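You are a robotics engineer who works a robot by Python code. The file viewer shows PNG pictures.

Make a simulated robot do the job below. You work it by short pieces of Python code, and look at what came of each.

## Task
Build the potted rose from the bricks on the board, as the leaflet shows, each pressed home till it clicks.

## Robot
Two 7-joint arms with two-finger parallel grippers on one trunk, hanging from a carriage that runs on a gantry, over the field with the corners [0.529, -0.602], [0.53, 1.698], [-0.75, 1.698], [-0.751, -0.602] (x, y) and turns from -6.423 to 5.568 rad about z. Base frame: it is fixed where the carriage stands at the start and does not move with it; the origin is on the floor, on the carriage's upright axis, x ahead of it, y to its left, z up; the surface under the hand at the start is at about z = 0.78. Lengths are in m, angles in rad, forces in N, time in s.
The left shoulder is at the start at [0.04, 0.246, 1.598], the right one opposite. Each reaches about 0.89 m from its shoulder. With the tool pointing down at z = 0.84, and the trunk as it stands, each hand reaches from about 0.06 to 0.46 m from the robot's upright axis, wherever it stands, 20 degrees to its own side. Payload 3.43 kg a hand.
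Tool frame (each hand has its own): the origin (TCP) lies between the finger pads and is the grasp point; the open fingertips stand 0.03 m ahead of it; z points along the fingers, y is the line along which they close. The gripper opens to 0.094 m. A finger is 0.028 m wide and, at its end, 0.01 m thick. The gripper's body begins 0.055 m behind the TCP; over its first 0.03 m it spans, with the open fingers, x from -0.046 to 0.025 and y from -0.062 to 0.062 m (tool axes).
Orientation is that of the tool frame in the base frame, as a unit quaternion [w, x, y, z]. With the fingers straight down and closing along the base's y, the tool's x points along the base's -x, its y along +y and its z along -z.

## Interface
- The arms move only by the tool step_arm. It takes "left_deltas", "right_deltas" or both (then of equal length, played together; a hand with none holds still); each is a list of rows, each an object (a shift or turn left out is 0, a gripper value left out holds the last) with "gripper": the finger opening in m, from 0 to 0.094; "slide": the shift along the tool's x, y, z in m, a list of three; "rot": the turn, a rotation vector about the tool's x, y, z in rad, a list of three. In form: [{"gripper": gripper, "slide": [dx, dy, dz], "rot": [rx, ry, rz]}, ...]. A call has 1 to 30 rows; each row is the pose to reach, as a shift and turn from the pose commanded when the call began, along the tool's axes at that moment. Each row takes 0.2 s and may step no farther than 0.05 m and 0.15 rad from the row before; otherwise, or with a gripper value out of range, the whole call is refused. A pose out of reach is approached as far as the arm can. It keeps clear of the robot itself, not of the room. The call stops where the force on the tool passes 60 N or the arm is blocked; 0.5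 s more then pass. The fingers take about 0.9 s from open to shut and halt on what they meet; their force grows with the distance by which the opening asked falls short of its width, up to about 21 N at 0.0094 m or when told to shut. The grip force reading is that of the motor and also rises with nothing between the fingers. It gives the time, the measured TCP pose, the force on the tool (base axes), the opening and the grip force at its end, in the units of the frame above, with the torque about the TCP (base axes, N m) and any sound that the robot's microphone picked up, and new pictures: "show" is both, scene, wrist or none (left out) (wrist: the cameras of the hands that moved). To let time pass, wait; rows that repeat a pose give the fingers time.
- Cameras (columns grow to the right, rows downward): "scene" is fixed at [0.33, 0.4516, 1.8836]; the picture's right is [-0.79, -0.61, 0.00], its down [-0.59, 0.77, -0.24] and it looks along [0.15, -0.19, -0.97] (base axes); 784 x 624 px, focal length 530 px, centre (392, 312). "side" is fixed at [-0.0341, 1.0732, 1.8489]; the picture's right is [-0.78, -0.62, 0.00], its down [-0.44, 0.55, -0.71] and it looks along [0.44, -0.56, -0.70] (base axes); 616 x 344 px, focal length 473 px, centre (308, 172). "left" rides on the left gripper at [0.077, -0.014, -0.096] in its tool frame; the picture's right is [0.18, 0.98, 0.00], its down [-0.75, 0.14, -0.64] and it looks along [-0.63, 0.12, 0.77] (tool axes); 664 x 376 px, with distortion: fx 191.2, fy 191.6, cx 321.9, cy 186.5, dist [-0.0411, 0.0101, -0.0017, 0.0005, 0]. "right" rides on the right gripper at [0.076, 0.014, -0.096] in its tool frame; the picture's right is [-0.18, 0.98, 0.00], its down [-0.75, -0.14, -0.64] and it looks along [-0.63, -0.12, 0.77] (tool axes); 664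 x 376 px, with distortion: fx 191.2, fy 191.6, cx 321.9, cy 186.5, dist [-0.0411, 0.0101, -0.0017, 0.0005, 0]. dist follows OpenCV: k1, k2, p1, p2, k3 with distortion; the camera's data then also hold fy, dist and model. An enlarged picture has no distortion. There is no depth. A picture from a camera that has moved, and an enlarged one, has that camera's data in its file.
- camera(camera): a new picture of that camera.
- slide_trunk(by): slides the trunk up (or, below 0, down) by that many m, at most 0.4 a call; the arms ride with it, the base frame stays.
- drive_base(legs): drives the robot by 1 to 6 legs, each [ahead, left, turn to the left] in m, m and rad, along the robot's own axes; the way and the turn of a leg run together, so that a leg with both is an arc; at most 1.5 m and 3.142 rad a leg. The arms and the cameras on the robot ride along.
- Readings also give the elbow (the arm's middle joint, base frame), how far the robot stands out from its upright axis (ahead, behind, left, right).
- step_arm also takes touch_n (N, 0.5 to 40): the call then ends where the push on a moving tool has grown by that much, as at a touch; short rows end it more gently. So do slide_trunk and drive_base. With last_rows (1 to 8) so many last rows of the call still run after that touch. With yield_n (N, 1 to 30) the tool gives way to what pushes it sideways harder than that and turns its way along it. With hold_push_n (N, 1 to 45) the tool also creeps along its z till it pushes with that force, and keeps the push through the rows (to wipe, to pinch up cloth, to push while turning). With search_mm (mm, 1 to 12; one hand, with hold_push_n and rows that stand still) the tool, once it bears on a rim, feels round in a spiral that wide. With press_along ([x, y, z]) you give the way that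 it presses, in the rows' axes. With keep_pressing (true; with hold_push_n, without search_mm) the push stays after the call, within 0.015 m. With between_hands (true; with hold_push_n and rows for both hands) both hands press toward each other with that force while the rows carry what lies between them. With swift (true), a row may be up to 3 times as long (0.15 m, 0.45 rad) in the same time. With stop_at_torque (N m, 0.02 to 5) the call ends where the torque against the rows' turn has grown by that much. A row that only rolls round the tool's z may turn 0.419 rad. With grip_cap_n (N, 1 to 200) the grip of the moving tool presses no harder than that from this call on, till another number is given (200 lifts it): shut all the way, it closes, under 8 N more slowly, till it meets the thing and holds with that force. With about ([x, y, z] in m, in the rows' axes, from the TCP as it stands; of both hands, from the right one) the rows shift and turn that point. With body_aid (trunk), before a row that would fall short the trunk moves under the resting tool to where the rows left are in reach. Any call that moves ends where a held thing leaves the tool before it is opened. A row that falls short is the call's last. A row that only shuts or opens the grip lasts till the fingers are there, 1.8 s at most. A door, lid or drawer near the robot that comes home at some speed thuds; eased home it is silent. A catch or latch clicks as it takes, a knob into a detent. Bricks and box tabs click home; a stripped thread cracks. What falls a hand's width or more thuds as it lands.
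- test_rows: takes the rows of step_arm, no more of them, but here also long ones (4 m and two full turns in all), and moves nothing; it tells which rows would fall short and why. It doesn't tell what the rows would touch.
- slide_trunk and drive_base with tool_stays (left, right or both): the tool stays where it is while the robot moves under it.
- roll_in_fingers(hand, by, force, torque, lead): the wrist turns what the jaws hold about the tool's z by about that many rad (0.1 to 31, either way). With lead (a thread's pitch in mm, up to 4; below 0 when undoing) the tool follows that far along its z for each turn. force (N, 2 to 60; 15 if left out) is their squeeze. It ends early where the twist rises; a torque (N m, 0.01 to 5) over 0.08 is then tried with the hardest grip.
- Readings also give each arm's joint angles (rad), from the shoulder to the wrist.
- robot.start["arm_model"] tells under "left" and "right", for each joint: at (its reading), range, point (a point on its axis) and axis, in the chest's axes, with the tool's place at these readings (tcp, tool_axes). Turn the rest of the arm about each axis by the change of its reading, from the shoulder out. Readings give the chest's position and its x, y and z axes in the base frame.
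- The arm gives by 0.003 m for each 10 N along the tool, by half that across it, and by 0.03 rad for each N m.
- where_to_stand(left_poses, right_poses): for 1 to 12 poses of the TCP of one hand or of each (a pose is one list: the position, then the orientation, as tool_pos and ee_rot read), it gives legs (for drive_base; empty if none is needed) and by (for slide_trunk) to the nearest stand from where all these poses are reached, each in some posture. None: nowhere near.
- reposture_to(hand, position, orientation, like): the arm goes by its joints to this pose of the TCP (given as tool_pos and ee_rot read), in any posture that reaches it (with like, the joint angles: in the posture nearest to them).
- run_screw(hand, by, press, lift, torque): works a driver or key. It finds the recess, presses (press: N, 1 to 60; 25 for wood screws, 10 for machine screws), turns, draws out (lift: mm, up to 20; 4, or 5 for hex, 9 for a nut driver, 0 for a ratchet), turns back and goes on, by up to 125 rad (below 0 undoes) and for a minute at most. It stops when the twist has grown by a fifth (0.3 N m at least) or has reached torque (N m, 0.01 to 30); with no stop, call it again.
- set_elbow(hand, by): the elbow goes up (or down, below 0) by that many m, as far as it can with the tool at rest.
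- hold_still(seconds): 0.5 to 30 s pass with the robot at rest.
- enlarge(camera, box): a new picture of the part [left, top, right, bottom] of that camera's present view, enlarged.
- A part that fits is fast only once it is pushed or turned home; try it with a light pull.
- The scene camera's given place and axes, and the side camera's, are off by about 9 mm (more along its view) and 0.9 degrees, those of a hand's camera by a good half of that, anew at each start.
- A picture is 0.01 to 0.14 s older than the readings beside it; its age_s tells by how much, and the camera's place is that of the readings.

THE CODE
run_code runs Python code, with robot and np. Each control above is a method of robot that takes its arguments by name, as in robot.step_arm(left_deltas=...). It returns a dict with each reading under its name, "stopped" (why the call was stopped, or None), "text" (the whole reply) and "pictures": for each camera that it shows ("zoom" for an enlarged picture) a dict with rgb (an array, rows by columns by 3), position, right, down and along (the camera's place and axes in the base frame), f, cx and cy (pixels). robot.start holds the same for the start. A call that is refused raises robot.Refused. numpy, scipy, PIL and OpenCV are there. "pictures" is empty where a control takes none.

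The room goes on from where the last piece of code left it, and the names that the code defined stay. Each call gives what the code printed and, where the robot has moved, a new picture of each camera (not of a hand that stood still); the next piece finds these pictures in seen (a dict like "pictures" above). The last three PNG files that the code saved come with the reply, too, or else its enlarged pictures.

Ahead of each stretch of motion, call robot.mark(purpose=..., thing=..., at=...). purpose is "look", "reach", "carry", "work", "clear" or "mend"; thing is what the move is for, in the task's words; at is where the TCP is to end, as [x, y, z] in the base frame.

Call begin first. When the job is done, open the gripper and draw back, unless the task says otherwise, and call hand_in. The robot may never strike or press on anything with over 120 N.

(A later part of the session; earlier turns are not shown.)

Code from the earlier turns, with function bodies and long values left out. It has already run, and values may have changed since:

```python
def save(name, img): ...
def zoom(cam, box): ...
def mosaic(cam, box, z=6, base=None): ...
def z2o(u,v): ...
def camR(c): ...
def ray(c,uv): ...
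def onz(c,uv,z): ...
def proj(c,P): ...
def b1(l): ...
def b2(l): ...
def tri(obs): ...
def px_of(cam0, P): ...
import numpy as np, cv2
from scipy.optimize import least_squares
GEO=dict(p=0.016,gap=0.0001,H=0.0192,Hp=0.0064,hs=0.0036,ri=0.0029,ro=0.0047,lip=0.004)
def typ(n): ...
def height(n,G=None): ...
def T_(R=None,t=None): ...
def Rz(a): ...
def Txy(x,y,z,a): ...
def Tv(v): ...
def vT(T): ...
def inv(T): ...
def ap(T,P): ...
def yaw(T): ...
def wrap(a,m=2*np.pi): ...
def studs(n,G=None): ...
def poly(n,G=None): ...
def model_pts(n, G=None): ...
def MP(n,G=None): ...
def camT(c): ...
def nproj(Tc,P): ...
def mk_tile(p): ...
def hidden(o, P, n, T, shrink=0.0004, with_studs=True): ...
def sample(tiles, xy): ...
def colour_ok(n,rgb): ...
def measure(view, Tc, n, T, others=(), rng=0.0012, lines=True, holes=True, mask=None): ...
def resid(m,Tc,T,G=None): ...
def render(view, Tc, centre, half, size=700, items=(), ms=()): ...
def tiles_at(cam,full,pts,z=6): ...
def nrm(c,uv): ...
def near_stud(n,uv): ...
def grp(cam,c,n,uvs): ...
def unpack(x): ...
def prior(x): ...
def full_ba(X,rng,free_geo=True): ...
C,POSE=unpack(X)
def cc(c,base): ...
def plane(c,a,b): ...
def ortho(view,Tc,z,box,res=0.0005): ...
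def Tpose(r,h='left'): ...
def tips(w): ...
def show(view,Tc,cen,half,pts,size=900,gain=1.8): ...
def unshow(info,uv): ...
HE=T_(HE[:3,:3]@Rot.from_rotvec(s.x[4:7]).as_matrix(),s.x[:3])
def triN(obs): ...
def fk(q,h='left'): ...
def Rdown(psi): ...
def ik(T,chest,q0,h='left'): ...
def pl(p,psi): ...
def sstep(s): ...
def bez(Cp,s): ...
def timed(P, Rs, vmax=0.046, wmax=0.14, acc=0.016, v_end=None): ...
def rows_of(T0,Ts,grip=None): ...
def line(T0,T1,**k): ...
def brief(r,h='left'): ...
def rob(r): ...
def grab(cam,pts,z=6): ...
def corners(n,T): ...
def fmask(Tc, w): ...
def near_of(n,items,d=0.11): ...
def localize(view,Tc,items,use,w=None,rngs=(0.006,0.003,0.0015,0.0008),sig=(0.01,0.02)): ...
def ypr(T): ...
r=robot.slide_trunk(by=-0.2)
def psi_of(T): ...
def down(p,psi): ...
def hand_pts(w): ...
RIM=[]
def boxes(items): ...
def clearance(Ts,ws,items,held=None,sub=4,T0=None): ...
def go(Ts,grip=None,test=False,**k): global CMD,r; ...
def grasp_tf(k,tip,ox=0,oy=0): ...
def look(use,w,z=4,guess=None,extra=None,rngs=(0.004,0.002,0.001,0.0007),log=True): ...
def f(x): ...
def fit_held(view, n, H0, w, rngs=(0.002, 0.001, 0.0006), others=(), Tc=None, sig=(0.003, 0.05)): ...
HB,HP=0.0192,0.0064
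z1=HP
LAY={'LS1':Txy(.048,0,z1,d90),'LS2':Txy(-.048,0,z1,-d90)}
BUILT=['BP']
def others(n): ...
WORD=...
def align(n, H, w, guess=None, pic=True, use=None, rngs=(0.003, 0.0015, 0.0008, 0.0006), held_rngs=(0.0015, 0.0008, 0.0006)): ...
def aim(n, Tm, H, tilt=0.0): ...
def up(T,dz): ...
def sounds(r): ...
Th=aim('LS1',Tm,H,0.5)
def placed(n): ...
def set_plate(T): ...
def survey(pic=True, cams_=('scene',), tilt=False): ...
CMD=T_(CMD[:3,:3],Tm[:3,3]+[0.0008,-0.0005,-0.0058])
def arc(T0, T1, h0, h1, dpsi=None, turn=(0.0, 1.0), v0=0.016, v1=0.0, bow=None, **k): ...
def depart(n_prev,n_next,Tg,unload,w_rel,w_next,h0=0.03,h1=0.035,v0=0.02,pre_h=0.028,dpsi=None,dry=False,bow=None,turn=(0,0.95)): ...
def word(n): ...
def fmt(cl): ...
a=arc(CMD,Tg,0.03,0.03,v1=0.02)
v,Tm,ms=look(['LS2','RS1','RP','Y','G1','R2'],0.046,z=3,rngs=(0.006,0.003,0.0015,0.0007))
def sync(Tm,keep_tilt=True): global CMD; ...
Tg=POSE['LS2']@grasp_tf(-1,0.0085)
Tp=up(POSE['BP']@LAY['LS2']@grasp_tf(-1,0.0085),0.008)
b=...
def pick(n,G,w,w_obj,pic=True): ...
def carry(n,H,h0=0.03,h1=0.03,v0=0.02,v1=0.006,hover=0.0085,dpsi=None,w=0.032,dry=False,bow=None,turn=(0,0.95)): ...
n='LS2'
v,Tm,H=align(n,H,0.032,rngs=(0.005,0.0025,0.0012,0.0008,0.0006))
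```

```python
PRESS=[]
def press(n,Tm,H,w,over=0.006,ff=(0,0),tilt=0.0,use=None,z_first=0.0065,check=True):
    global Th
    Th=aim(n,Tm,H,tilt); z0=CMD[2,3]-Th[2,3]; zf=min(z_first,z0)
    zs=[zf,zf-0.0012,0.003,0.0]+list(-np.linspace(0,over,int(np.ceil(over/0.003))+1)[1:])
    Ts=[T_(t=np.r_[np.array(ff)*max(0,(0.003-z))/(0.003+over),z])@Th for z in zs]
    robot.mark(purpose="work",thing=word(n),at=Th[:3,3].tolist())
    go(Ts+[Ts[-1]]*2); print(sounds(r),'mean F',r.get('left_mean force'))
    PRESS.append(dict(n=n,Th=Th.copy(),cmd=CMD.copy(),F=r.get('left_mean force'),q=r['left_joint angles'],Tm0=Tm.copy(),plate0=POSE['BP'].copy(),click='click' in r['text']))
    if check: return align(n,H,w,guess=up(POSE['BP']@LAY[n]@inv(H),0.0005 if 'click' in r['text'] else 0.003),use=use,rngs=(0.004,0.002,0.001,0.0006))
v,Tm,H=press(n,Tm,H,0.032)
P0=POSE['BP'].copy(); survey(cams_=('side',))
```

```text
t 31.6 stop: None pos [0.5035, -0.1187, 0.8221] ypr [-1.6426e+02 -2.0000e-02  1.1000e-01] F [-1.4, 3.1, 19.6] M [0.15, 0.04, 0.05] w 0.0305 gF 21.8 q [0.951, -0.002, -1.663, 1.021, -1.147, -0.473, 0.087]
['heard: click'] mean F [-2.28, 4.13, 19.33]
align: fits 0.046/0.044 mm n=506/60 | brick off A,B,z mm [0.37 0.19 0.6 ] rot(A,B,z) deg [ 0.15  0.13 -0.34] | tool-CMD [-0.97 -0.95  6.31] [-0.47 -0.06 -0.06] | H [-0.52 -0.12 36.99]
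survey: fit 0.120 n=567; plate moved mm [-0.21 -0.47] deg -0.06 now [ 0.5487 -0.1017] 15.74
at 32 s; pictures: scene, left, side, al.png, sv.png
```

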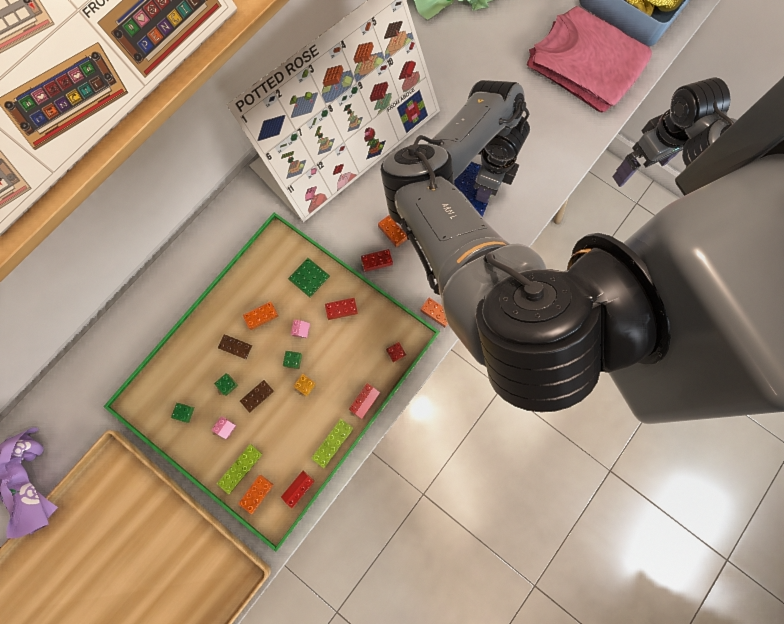

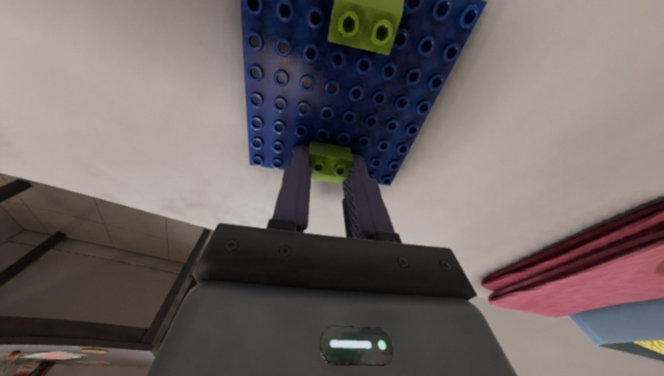

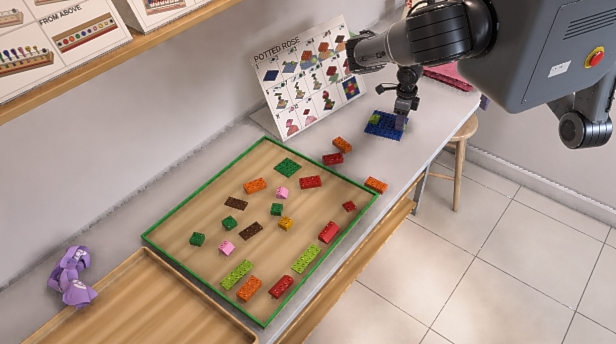

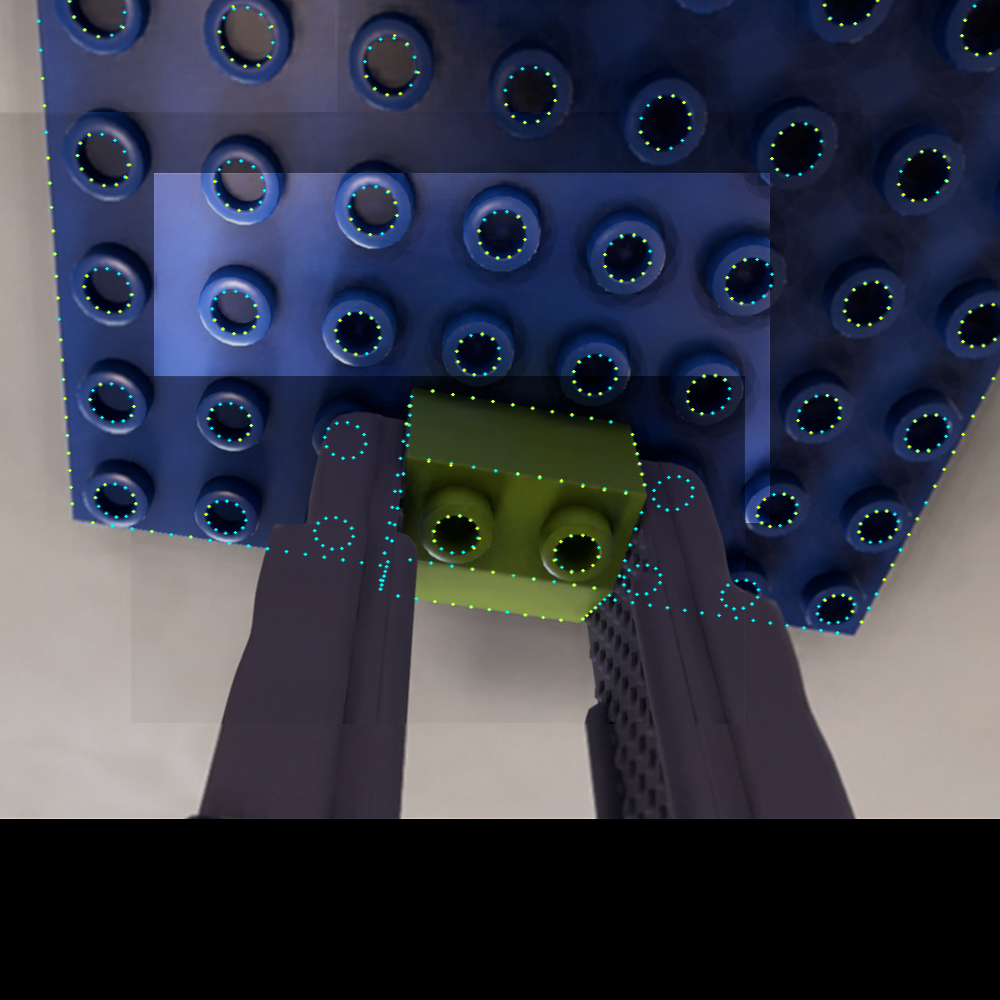

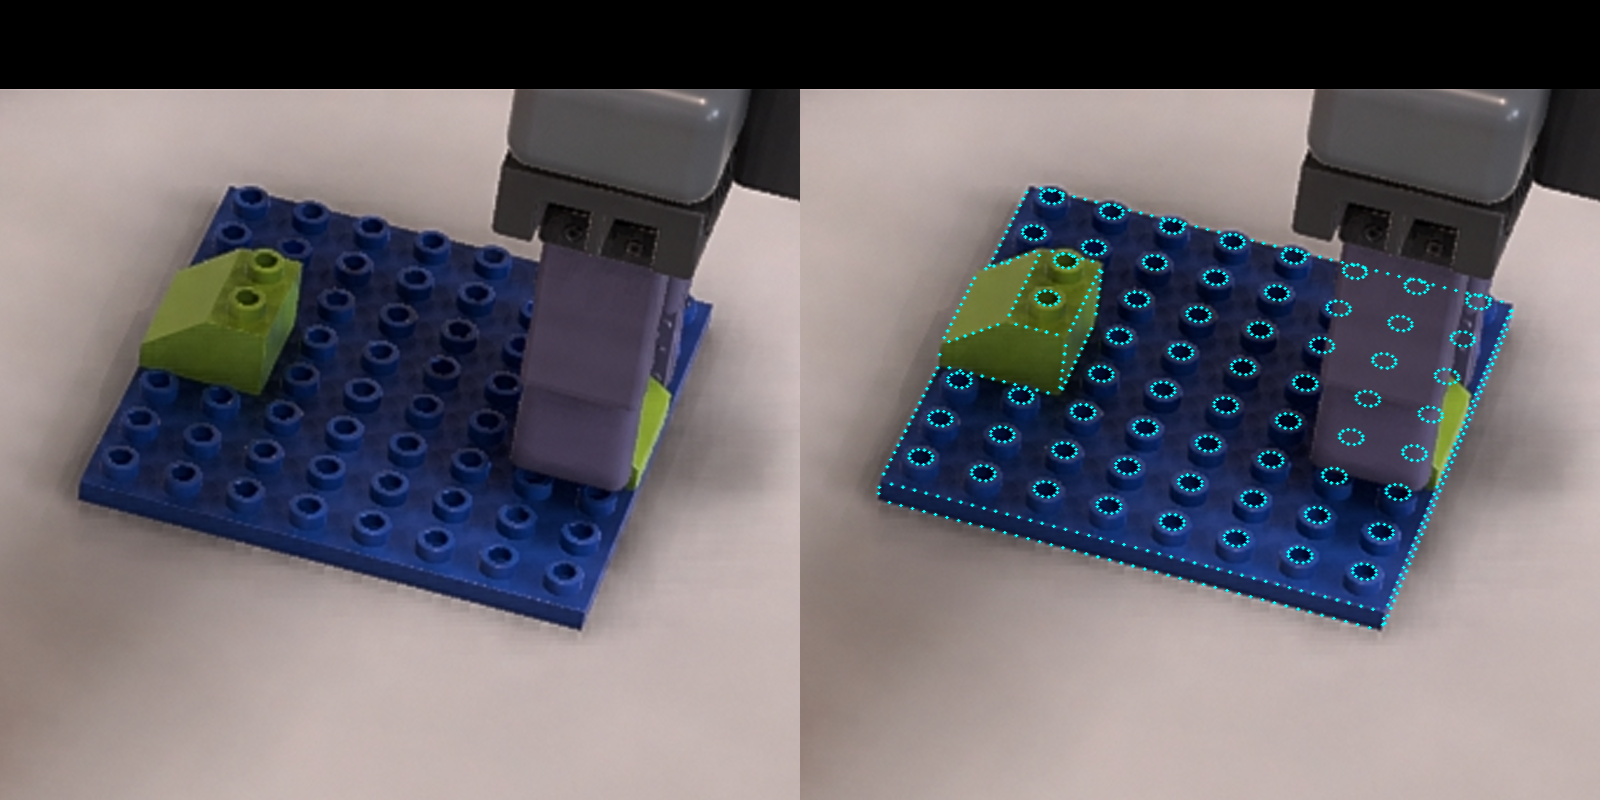

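```python
placed('LS2')
GEO_far=dict(GEO)
def geo_fit(views,keys=('gap','H','Hp','hs','ri','lip')):
    for it in range(2):
        data=[]
        for vv,items,w in views:
            ms=[measure(vv,vv['Tc'],n,T,items,rng=0.0007,mask=fmask(vv['Tc'],w)) for n,T in items]; data.append([m for m in ms if m is not None])
        g0=np.array([GEO[k] for k in keys])
        def f(x):
            G=dict(GEO,**dict(zip(keys,x[:len(keys)]))); out=[(x[:len(keys)]-g0)/0.001]
            for i,(vv,items,w) in enumerate(views):
                Tc=vv['Tc']@Tv(x[len(keys)+6*i:][:6]); out+=[rob(resid(m,Tc,dict(items)[m['n']],G)) for m in data[i]]
            return np.concatenate(out)
        s=least_squares(f,np.r_[g0,np.zeros(6*len(views))],x_scale=0.001)
        GEO.update(dict(zip(keys,map(float,s.x[:len(keys)]))))
        for i,(vv,_,_) in enumerate(views): vv['Tc']=vv['Tc']@Tv(s.x[len(keys)+6*i:][:6])
        print({k:round(x*1e3,2) for k,x in GEO.items()},np.sqrt(np.mean(s.fun**2)))
v['Tc']=Tm@HE
geo_fit([(v,[(m,POSE[m]) for m in BUILT],0.032)])
GEO_near=dict(GEO)
BUILT.remove('LS2'); v2,Tm2,H2=align('LS2',H,0.032,guess=Tm,pic=True); BUILT.append('LS2')
```

```text
{'p': 16.0, 'gap': 0.27, 'H': 18.95, 'Hp': 6.13, 'hs': 4.25, 'ri': 2.88, 'ro': 4.7, 'lip': 7.03} 0.5934944908376827
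{'p': 16.0, 'gap': 0.25, 'H': 18.92, 'Hp': 6.0, 'hs': 4.28, 'ri': 2.91, 'ro': 4.7, 'lip': 6.92} 0.4813594992962841
align: fits 0.051/0.039 mm n=498/64 | brick off A,B,z mm [-0.18 -0.01 -0.34] rot(A,B,z) deg [ 0.13  0.17 -0.18] | tool-CMD [-1.19 -1.37  6.46] [-0.53 -0.06 -0.07] | H [-1.07  0.1  38.08]
at 32 s; pictures: al.png
```

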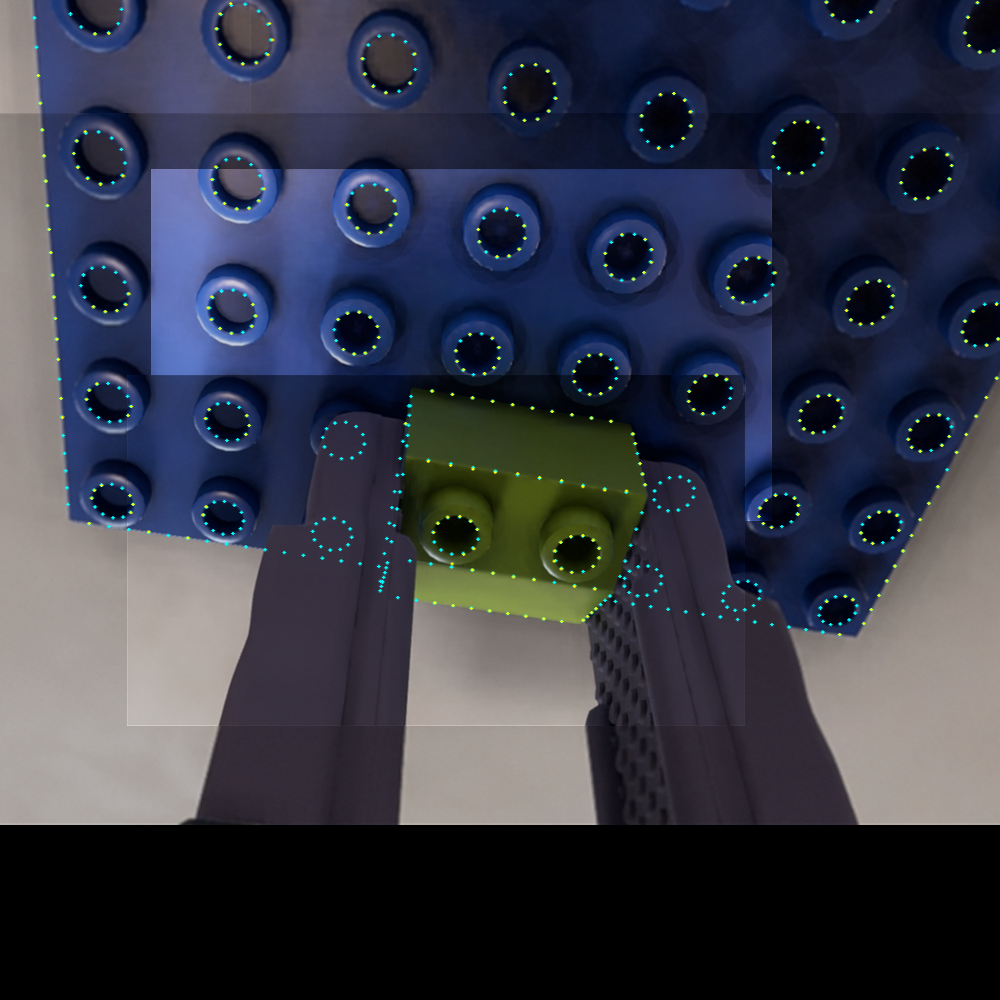

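```python
GEO.update(gap=0.00027,H=0.01885,Hp=0.0060,hs=0.00427,ri=0.0029,lip=0.0068)
LAY['O1']=Txy(0,0.016,z1,np.pi); LAY['O2']=Txy(0,-0.016,z1,np.pi)
def unload_pose(k=0.000347):
    F=PRESS[-1]['F']; return T_(CMD[:3,:3],np.r_[Th[:2,3],CMD[2,3]+F[2]*k])
G=grasp_tf(2,0.008); Tg=POSE['O1']@G; print(ypr(Tg), (unload_pose()[:3,3]-Th[:3,3]))
depart('LS2','O1',Tg,unload_pose(),0.046,0.046,dpsi=np.radians(151.5),turn=(0,1))
v,Tm,ms=look(['O1','R1','LS1','LS2','BP','O2','R2','G44'],0.046,z=3,rngs=(0.005,0.003,0.0015,0.0007))
survey()
```

```text
[-12.63290448   0.           0.        ] [0.         0.         0.00070751]
22 rows; top z 0.871 turn 152 LS2:5.3@2 BP:6.3@1 O1:14.5@22 R1:19.7@22 | at grasp R1:12.2@1 BP:71.4@1 rim0:82.0@1 LS1:110.3@1
t 32.5 stop: None pos [0.501, -0.118, 0.8226] ypr [-1.6437e+02 -2.0000e-02  1.1000e-01] F [-0.3, -0.1, 0.3] M [0.0, 0.01, 0.02] w 0.0456 gF 0.1 q [0.951, 0.002, -1.663, 1.028, -1.148, -0.475, 0.089]
[]
t 37.4 stop: None pos [0.6056, 0.0816, 0.8451] ypr [-12.86   0.1   -0.13] F [-0.8, -0.1, 0.6] M [-0.04, 0.0, 0.01] w 0.0456 gF 0.1 q [0.775, 0.599, -1.295, 1.445, -1.241, -0.592, 2.433]
[]
look: med 0.078 mm, 6 bricks tool [0.6047 0.0847 0.8468] [-12.83   0.27  -0.25] minus CMD mm [-2.44 -2.23  0.09] yaw -0.20 minus read [-0.9  3.1  1.7]
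survey: fit 0.059 n=775; plate moved mm [-0.61  0.66] deg -0.02 now [ 0.5481 -0.1011] 15.72
at 37 s; pictures: scene, left, side, sv.png
```

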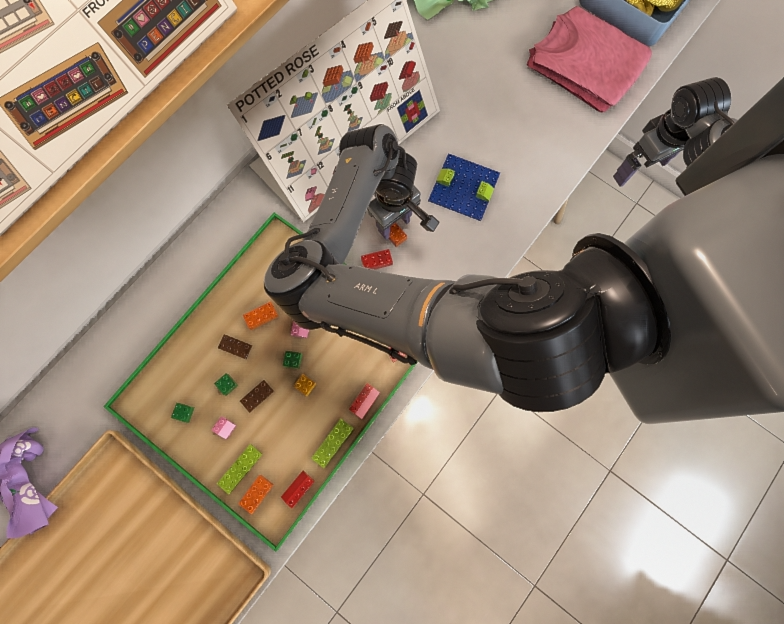

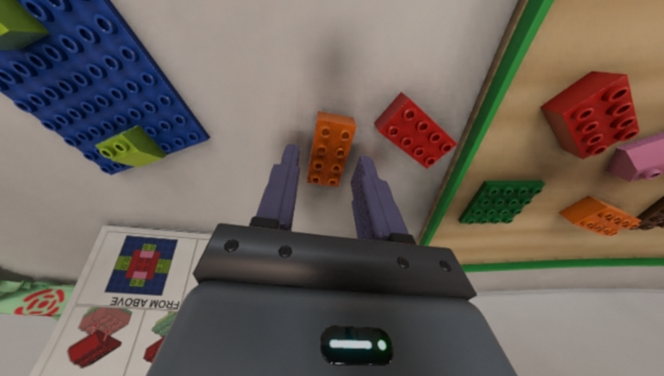

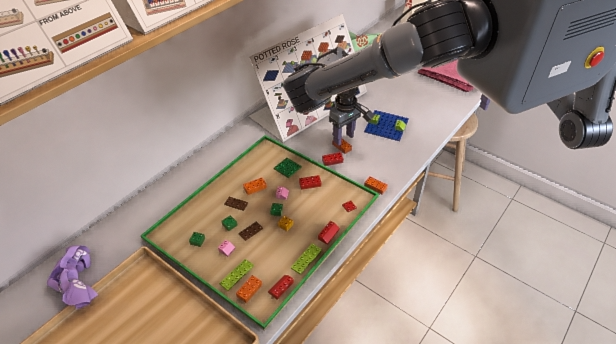

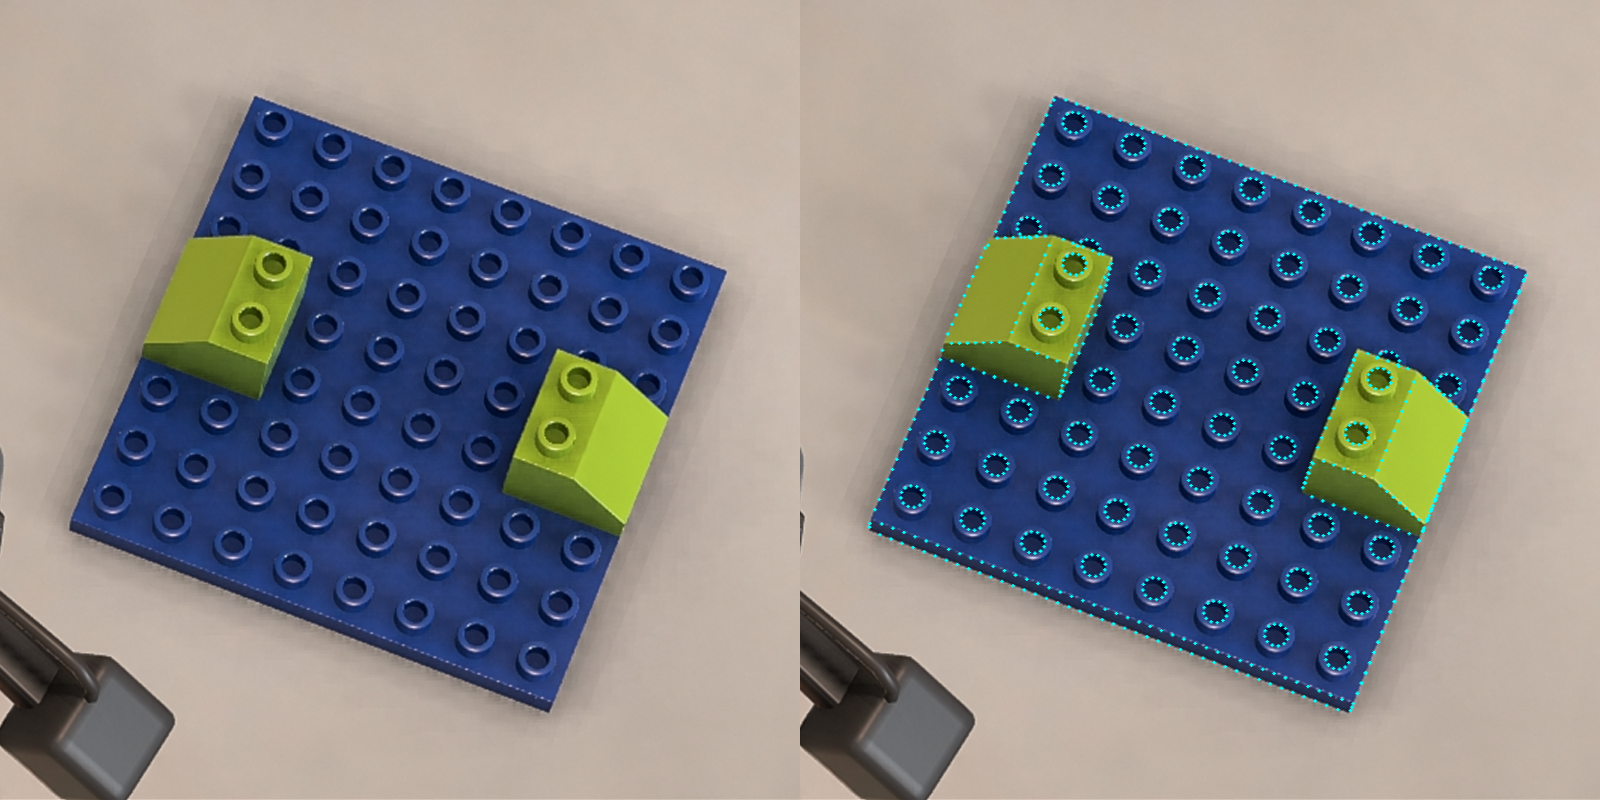

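```python
def boxes(items):
    out=[]
    for n,T in items:
        nx,ny,k=typ(n); a,b=nx*0.008-0.0001,ny*0.008-0.0001; h=HP if k=='p' else HB
        if k=='s':
            out+=[(n,T@T_(t=[0,0.008,0]),np.array([a,0.008,h])),(n,T@T_(t=[0,0.008,0]),np.array([a-0.0032,0.0047,h+0.0044])),(n,T@T_(t=[0,-0.004,0]),np.array([a,0.004,0.018])),(n,T@T_(t=[0,-0.012,0]),np.array([a,0.004,0.0125]))]
        else: out+=[(n,T,np.array([a,b,h])),(n,T,np.array([a-0.0032,b-0.0032,h+0.0044]))]
    return out+RIM
Tc,ms,e=localize(v,v['Tc'],list(POSE.items()),['O1','R1','LS1','BP','R2','G44'],w=0.046,rngs=(0.0015,0.0007)); Tm=Tc@inv(HE); print(e,Tm[:3,3],ypr(Tm))
sync(Tm); n='O1'
H=pick(n,G,0.046,0.032)
carry(n,H,hover=0.022,v0=0.02,v1=0.006,h0=0.03,h1=0.02)
v,Tm,H=align(n,H,0.032,rngs=(0.005,0.0025,0.0012,0.0008,0.0006))
```

```text
0.06264682009317699 [0.60441418 0.08480438 0.84657567] [-12.92559238   0.2451803   -0.21177991]
down R1:13.2@4 BP:71.9@4 rim0:82.0@4 LS1:113.5@3
t 39.4 stop: None pos [0.6078, 0.0839, 0.8154] ypr [-12.4    0.34  -0.04] F [0.0, 0.6, -0.3] M [-0.01, -0.01, -0.01] w 0.0305 gF 20.9 q [0.749, 0.571, -1.311, 1.354, -1.157, -0.586, 2.349]
[] [0.06, -0.09, 0.15]
held fit 0.034 n=109 shift [ 0.28  0.12 -0.76] deg [-0.09 -0.37 -0.22]
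9 rows; top z 0.866 turn 28 LS2:2.6@9 LS1:3.0@9 R1:16.7@1 BP:17.4@9
t 41.7 stop: None pos [0.5453, -0.0881, 0.8423] ypr [15.4   0.1   0.13] F [0.7, -0.3, 0.7] M [0.01, 0.04, -0.01] w 0.0305 gF 21.0 q [0.764, 0.108, -1.183, 1.059, -1.306, -0.801, 2.95]
[]
align: fits 0.051/0.032 mm n=394/130 | brick off A,B,z mm [ 0.98  0.61 20.7 ] rot(A,B,z) deg [-0.26 -0.37 -0.31] | tool-CMD [ 0.82  0.98 -1.35] [-0.21  0.01 -0.04] | H [ 0.35  0.04 37.19]
at 42 s; pictures: scene, left, side, held.png, al.png
```

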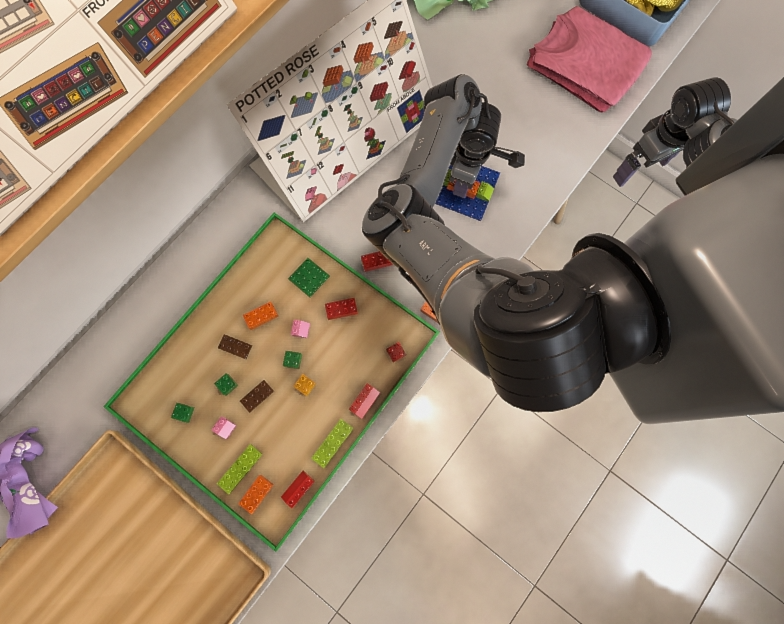

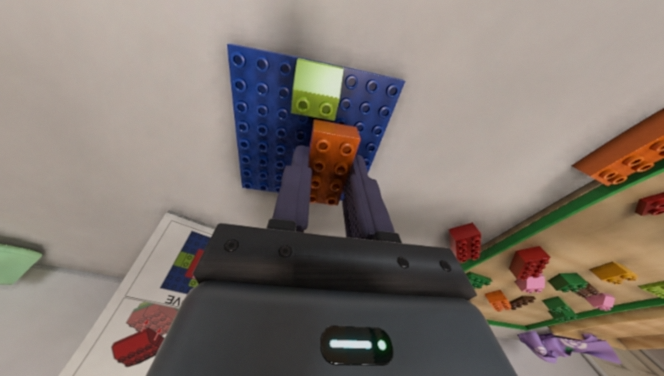

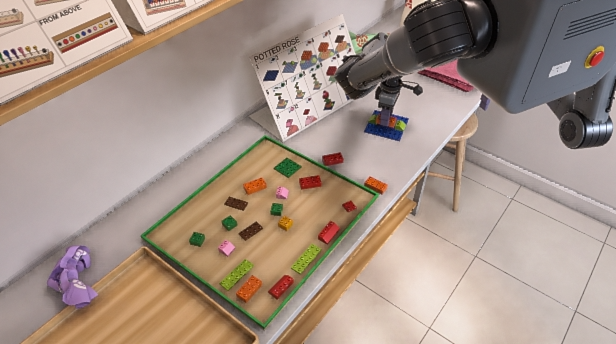

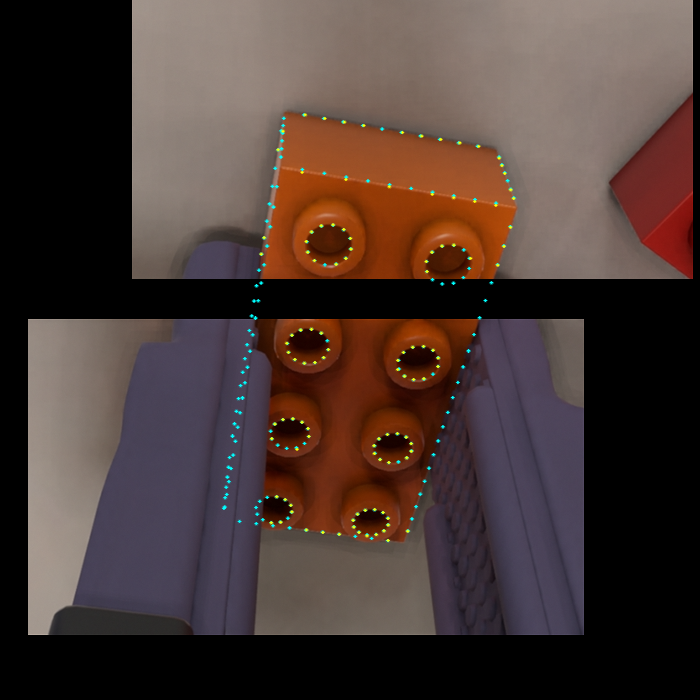

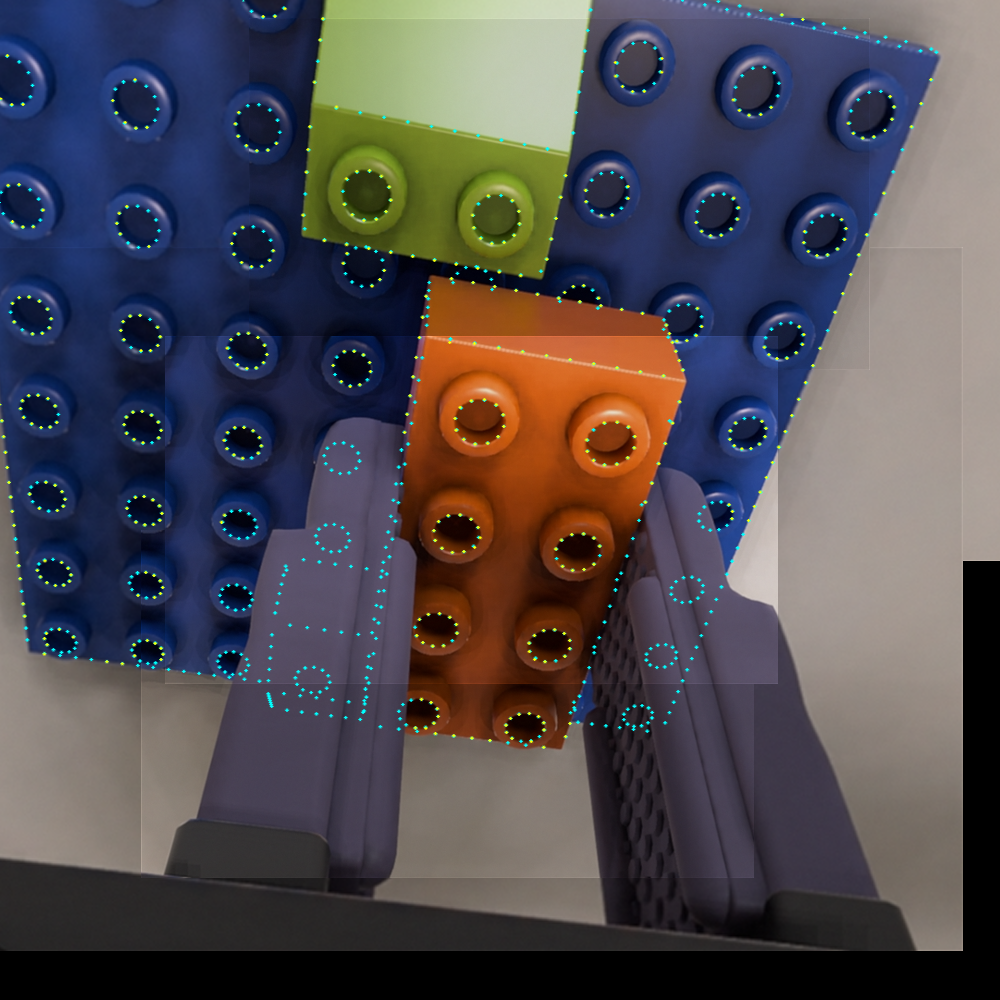

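```python
def joint(n,v,Tm,H,w,cams_=('scene','side'),pic=True,use=None):
    # plate pose, hand camera and held brick from all cameras at once
    use=use or BUILT
    pts=np.concatenate([corners(m,POSE[m]) for m in BUILT]+[corners(n,Tm@H)]); vs={c:grab(c,pts) for c in cams_}
    Tb=Tm@H; Tc=Tm@HE; Cf={c:C[c].copy() for c in cams_}; items0=[(m,POSE[m]) for m in BUILT]
    for rng in (0.002,0.001,0.0007):
        items=items0+[(n,Tb)]; mk=fmask(Tc,w); data=[]
        for c,vv,T in [('h',v,Tc)]+[(c,vs[c],Cf[c]) for c in cams_]:
            for m,Tn in items:
                if m!=n and m not in use: continue
                mm=measure(vv,T,m,Tn,items,rng=min(rng,0.0008) if c=='h' else rng,mask=mk)
                if mm is not None and len(mm['idx'])>10: data.append((c,mm))
        def un(x):
            cs={'h':Tc@Tv(x[6:12])}
            for i,c in enumerate(cams_): cs[c]=POSE['BP']@Txy(*x[12+4*i:16+4*i])@inv(POSE['BP'])@Cf[c]
            return Tb@Tv(x[:6]),cs
        def f(x):
            T,cs=un(x); return np.concatenate([rob(resid(m,cs[c],T if m['n']==n else POSE[m['n']])/max(1,rng/0.001)) for c,m in data]+[x[12:]/np.tile([0.003,0.003,0.0001,0.01],len(cams_))])
        s=least_squares(f,np.zeros(12+4*len(cams_)),x_scale=0.001); Tb,cs=un(s.x); Tc=cs['h']; Cf={c:cs[c] for c in cams_}
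    Tm=Tc@inv(HE); H=inv(Tm)@Tb; d=vT(inv(POSE['BP']@LAY[n])@Tb); dp=((inv(POSE['BP'])@Tb)[:3,3]-LAY[n][:3,3])*1e3
    print('joint: pts on brick',[(c,len(m['idx'])) for c,m in data if m['n']==n],'on model',{c:sum(len(m['idx']) for cc,m in data if cc==c and m['n']!=n) for c in cams_},'| off',dp.round(2),'rot',np.degrees(LAY[n][:3,:3]@d[3:]).round(2),'H',(H[:3,3]*1e3).round(2))
    if pic: save('jt.png',np.hstack([render(vs[c],Cf[c],Tb[:3,3],0.075,800,[(n,Tb)],[m for cc,m in data if cc==c]) for c in cams_]))
    return Tm,H
Tm,H=joint(n,v,Tm,H,0.032)
```

```text
joint: pts on brick [('h', 129), ('scene', 30), ('side', 71)] on model {'scene': 365, 'side': 486} | off [ 0.89  0.61 20.78] rot [-0.22 -0.22 -0.27] H [4.50e-01 3.00e-02 3.71e+01]
at 42 s; pictures: jt.png
```

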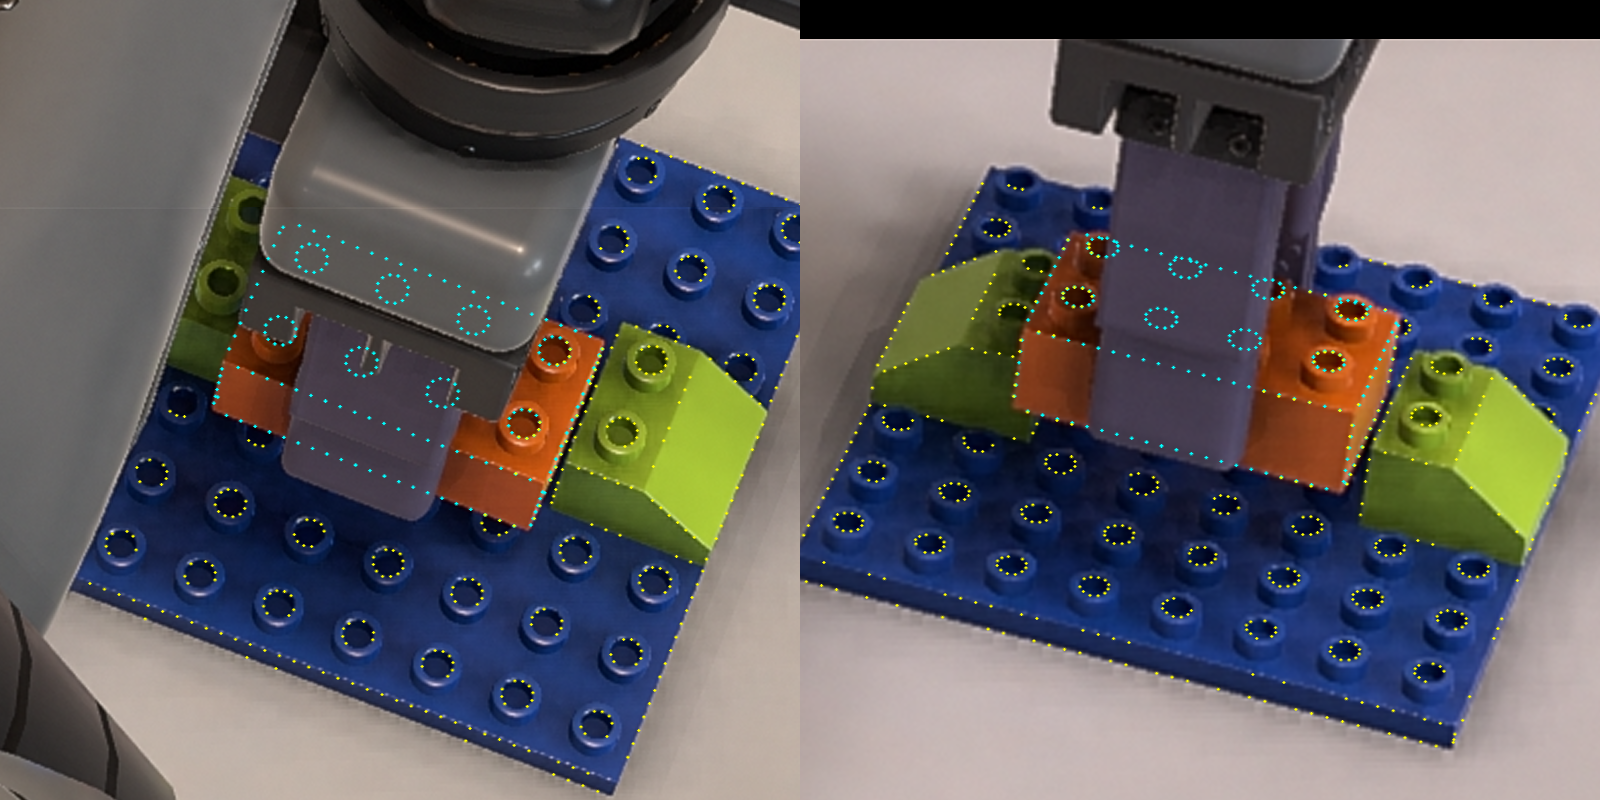

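```python
def lower(n,Tm,H,zs,tilt=0.5,side=(0,0),touch=4):
    global CMD
    Th=aim(n,Tm,H,tilt); off=POSE['BP'][:3,:3]@np.r_[side,0]
    Ts=[T_(t=off*(1 if z>0.0075 else 0)+[0,0,z])@Th for z in zs]
    robot.mark(purpose="carry",thing=word(n),at=Th[:3,3].tolist())
    go(Ts,touch_n=touch); print(sounds(r))
    return r['stopped']
st=lower(n,Tm,H,[0.0207,0.020,0.018,0.014,0.010,0.0065,0.0065])
v,Tm,H=align(n,H,0.032,guess=up(POSE['BP']@LAY[n]@inv(H),0.019 if st else 0.0065))
```

```text
t 43.4 stop: None pos [0.5456, -0.0906, 0.8298] ypr [15.74 -0.02  0.11] F [-0.7, -0.3, 0.4] M [-0.02, 0.02, -0.01] w 0.0305 gF 21.0 q [0.73, 0.089, -1.143, 1.014, -1.257, -0.84, 2.876]
[]
align: fits 0.046/0.038 mm n=402/120 | brick off A,B,z mm [ 0.29 -1.04  7.16] rot(A,B,z) deg [-0.11 -0.4   0.12] | tool-CMD [ 1.27  0.05 -0.71] [-0.09 -0.02 -0.13] | H [ 0.35  0.07 37.08]
at 43 s; pictures: scene, left, side, al.png
```

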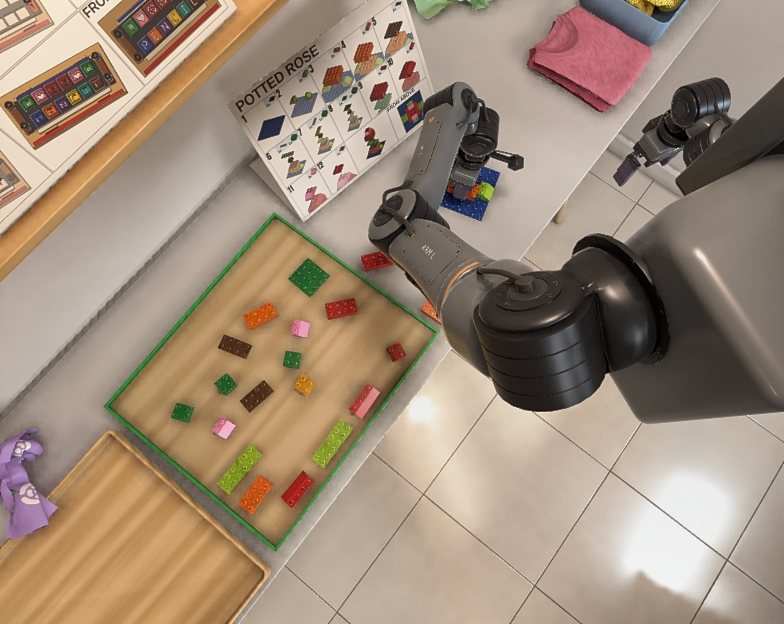

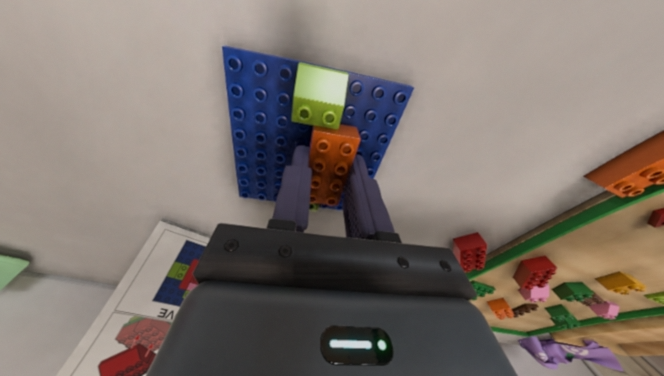

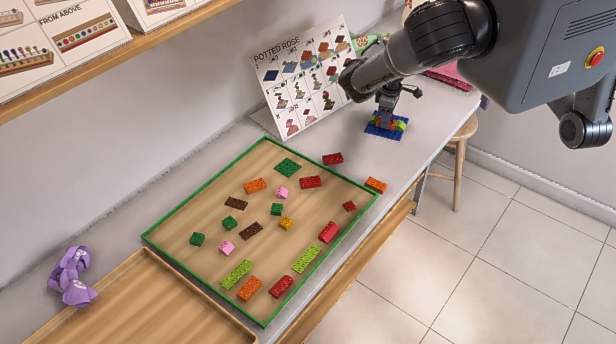

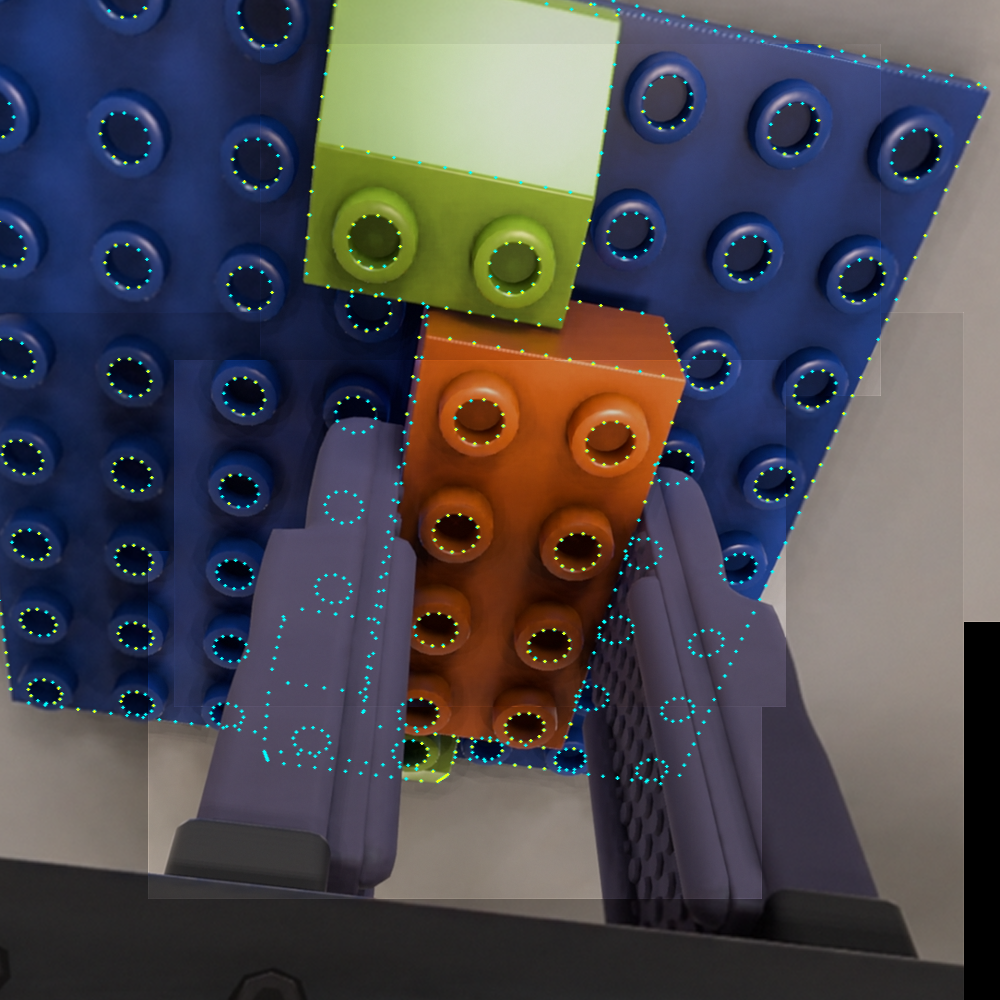

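```python
v,Tm,H=press(n,Tm,H,0.032,over=0.007,tilt=0.5)
```

```text
t 45.3 stop: None pos [0.5451, -0.0891, 0.8213] ypr [15.63  0.32  0.16] F [-3.3, 4.0, 17.6] M [-0.03, 0.17, 0.01] w 0.0305 gF 21.0 q [0.63, 0.059, -0.956, 0.991, -1.222, -0.993, 2.707]
['heard: click'] mean F [-3.33, 3.93, 18.32]
align: fits 0.043/0.028 mm n=416/112 | brick off A,B,z mm [ 0.14  0.02 -0.08] rot(A,B,z) deg [ 0.19 -0.24 -0.08] | tool-CMD [ 1.34 -0.08  6.29] [-0.2  -0.06 -0.07] | H [ 0.26  0.2  37.16]
at 45 s; pictures: scene, left, side, al.png
```

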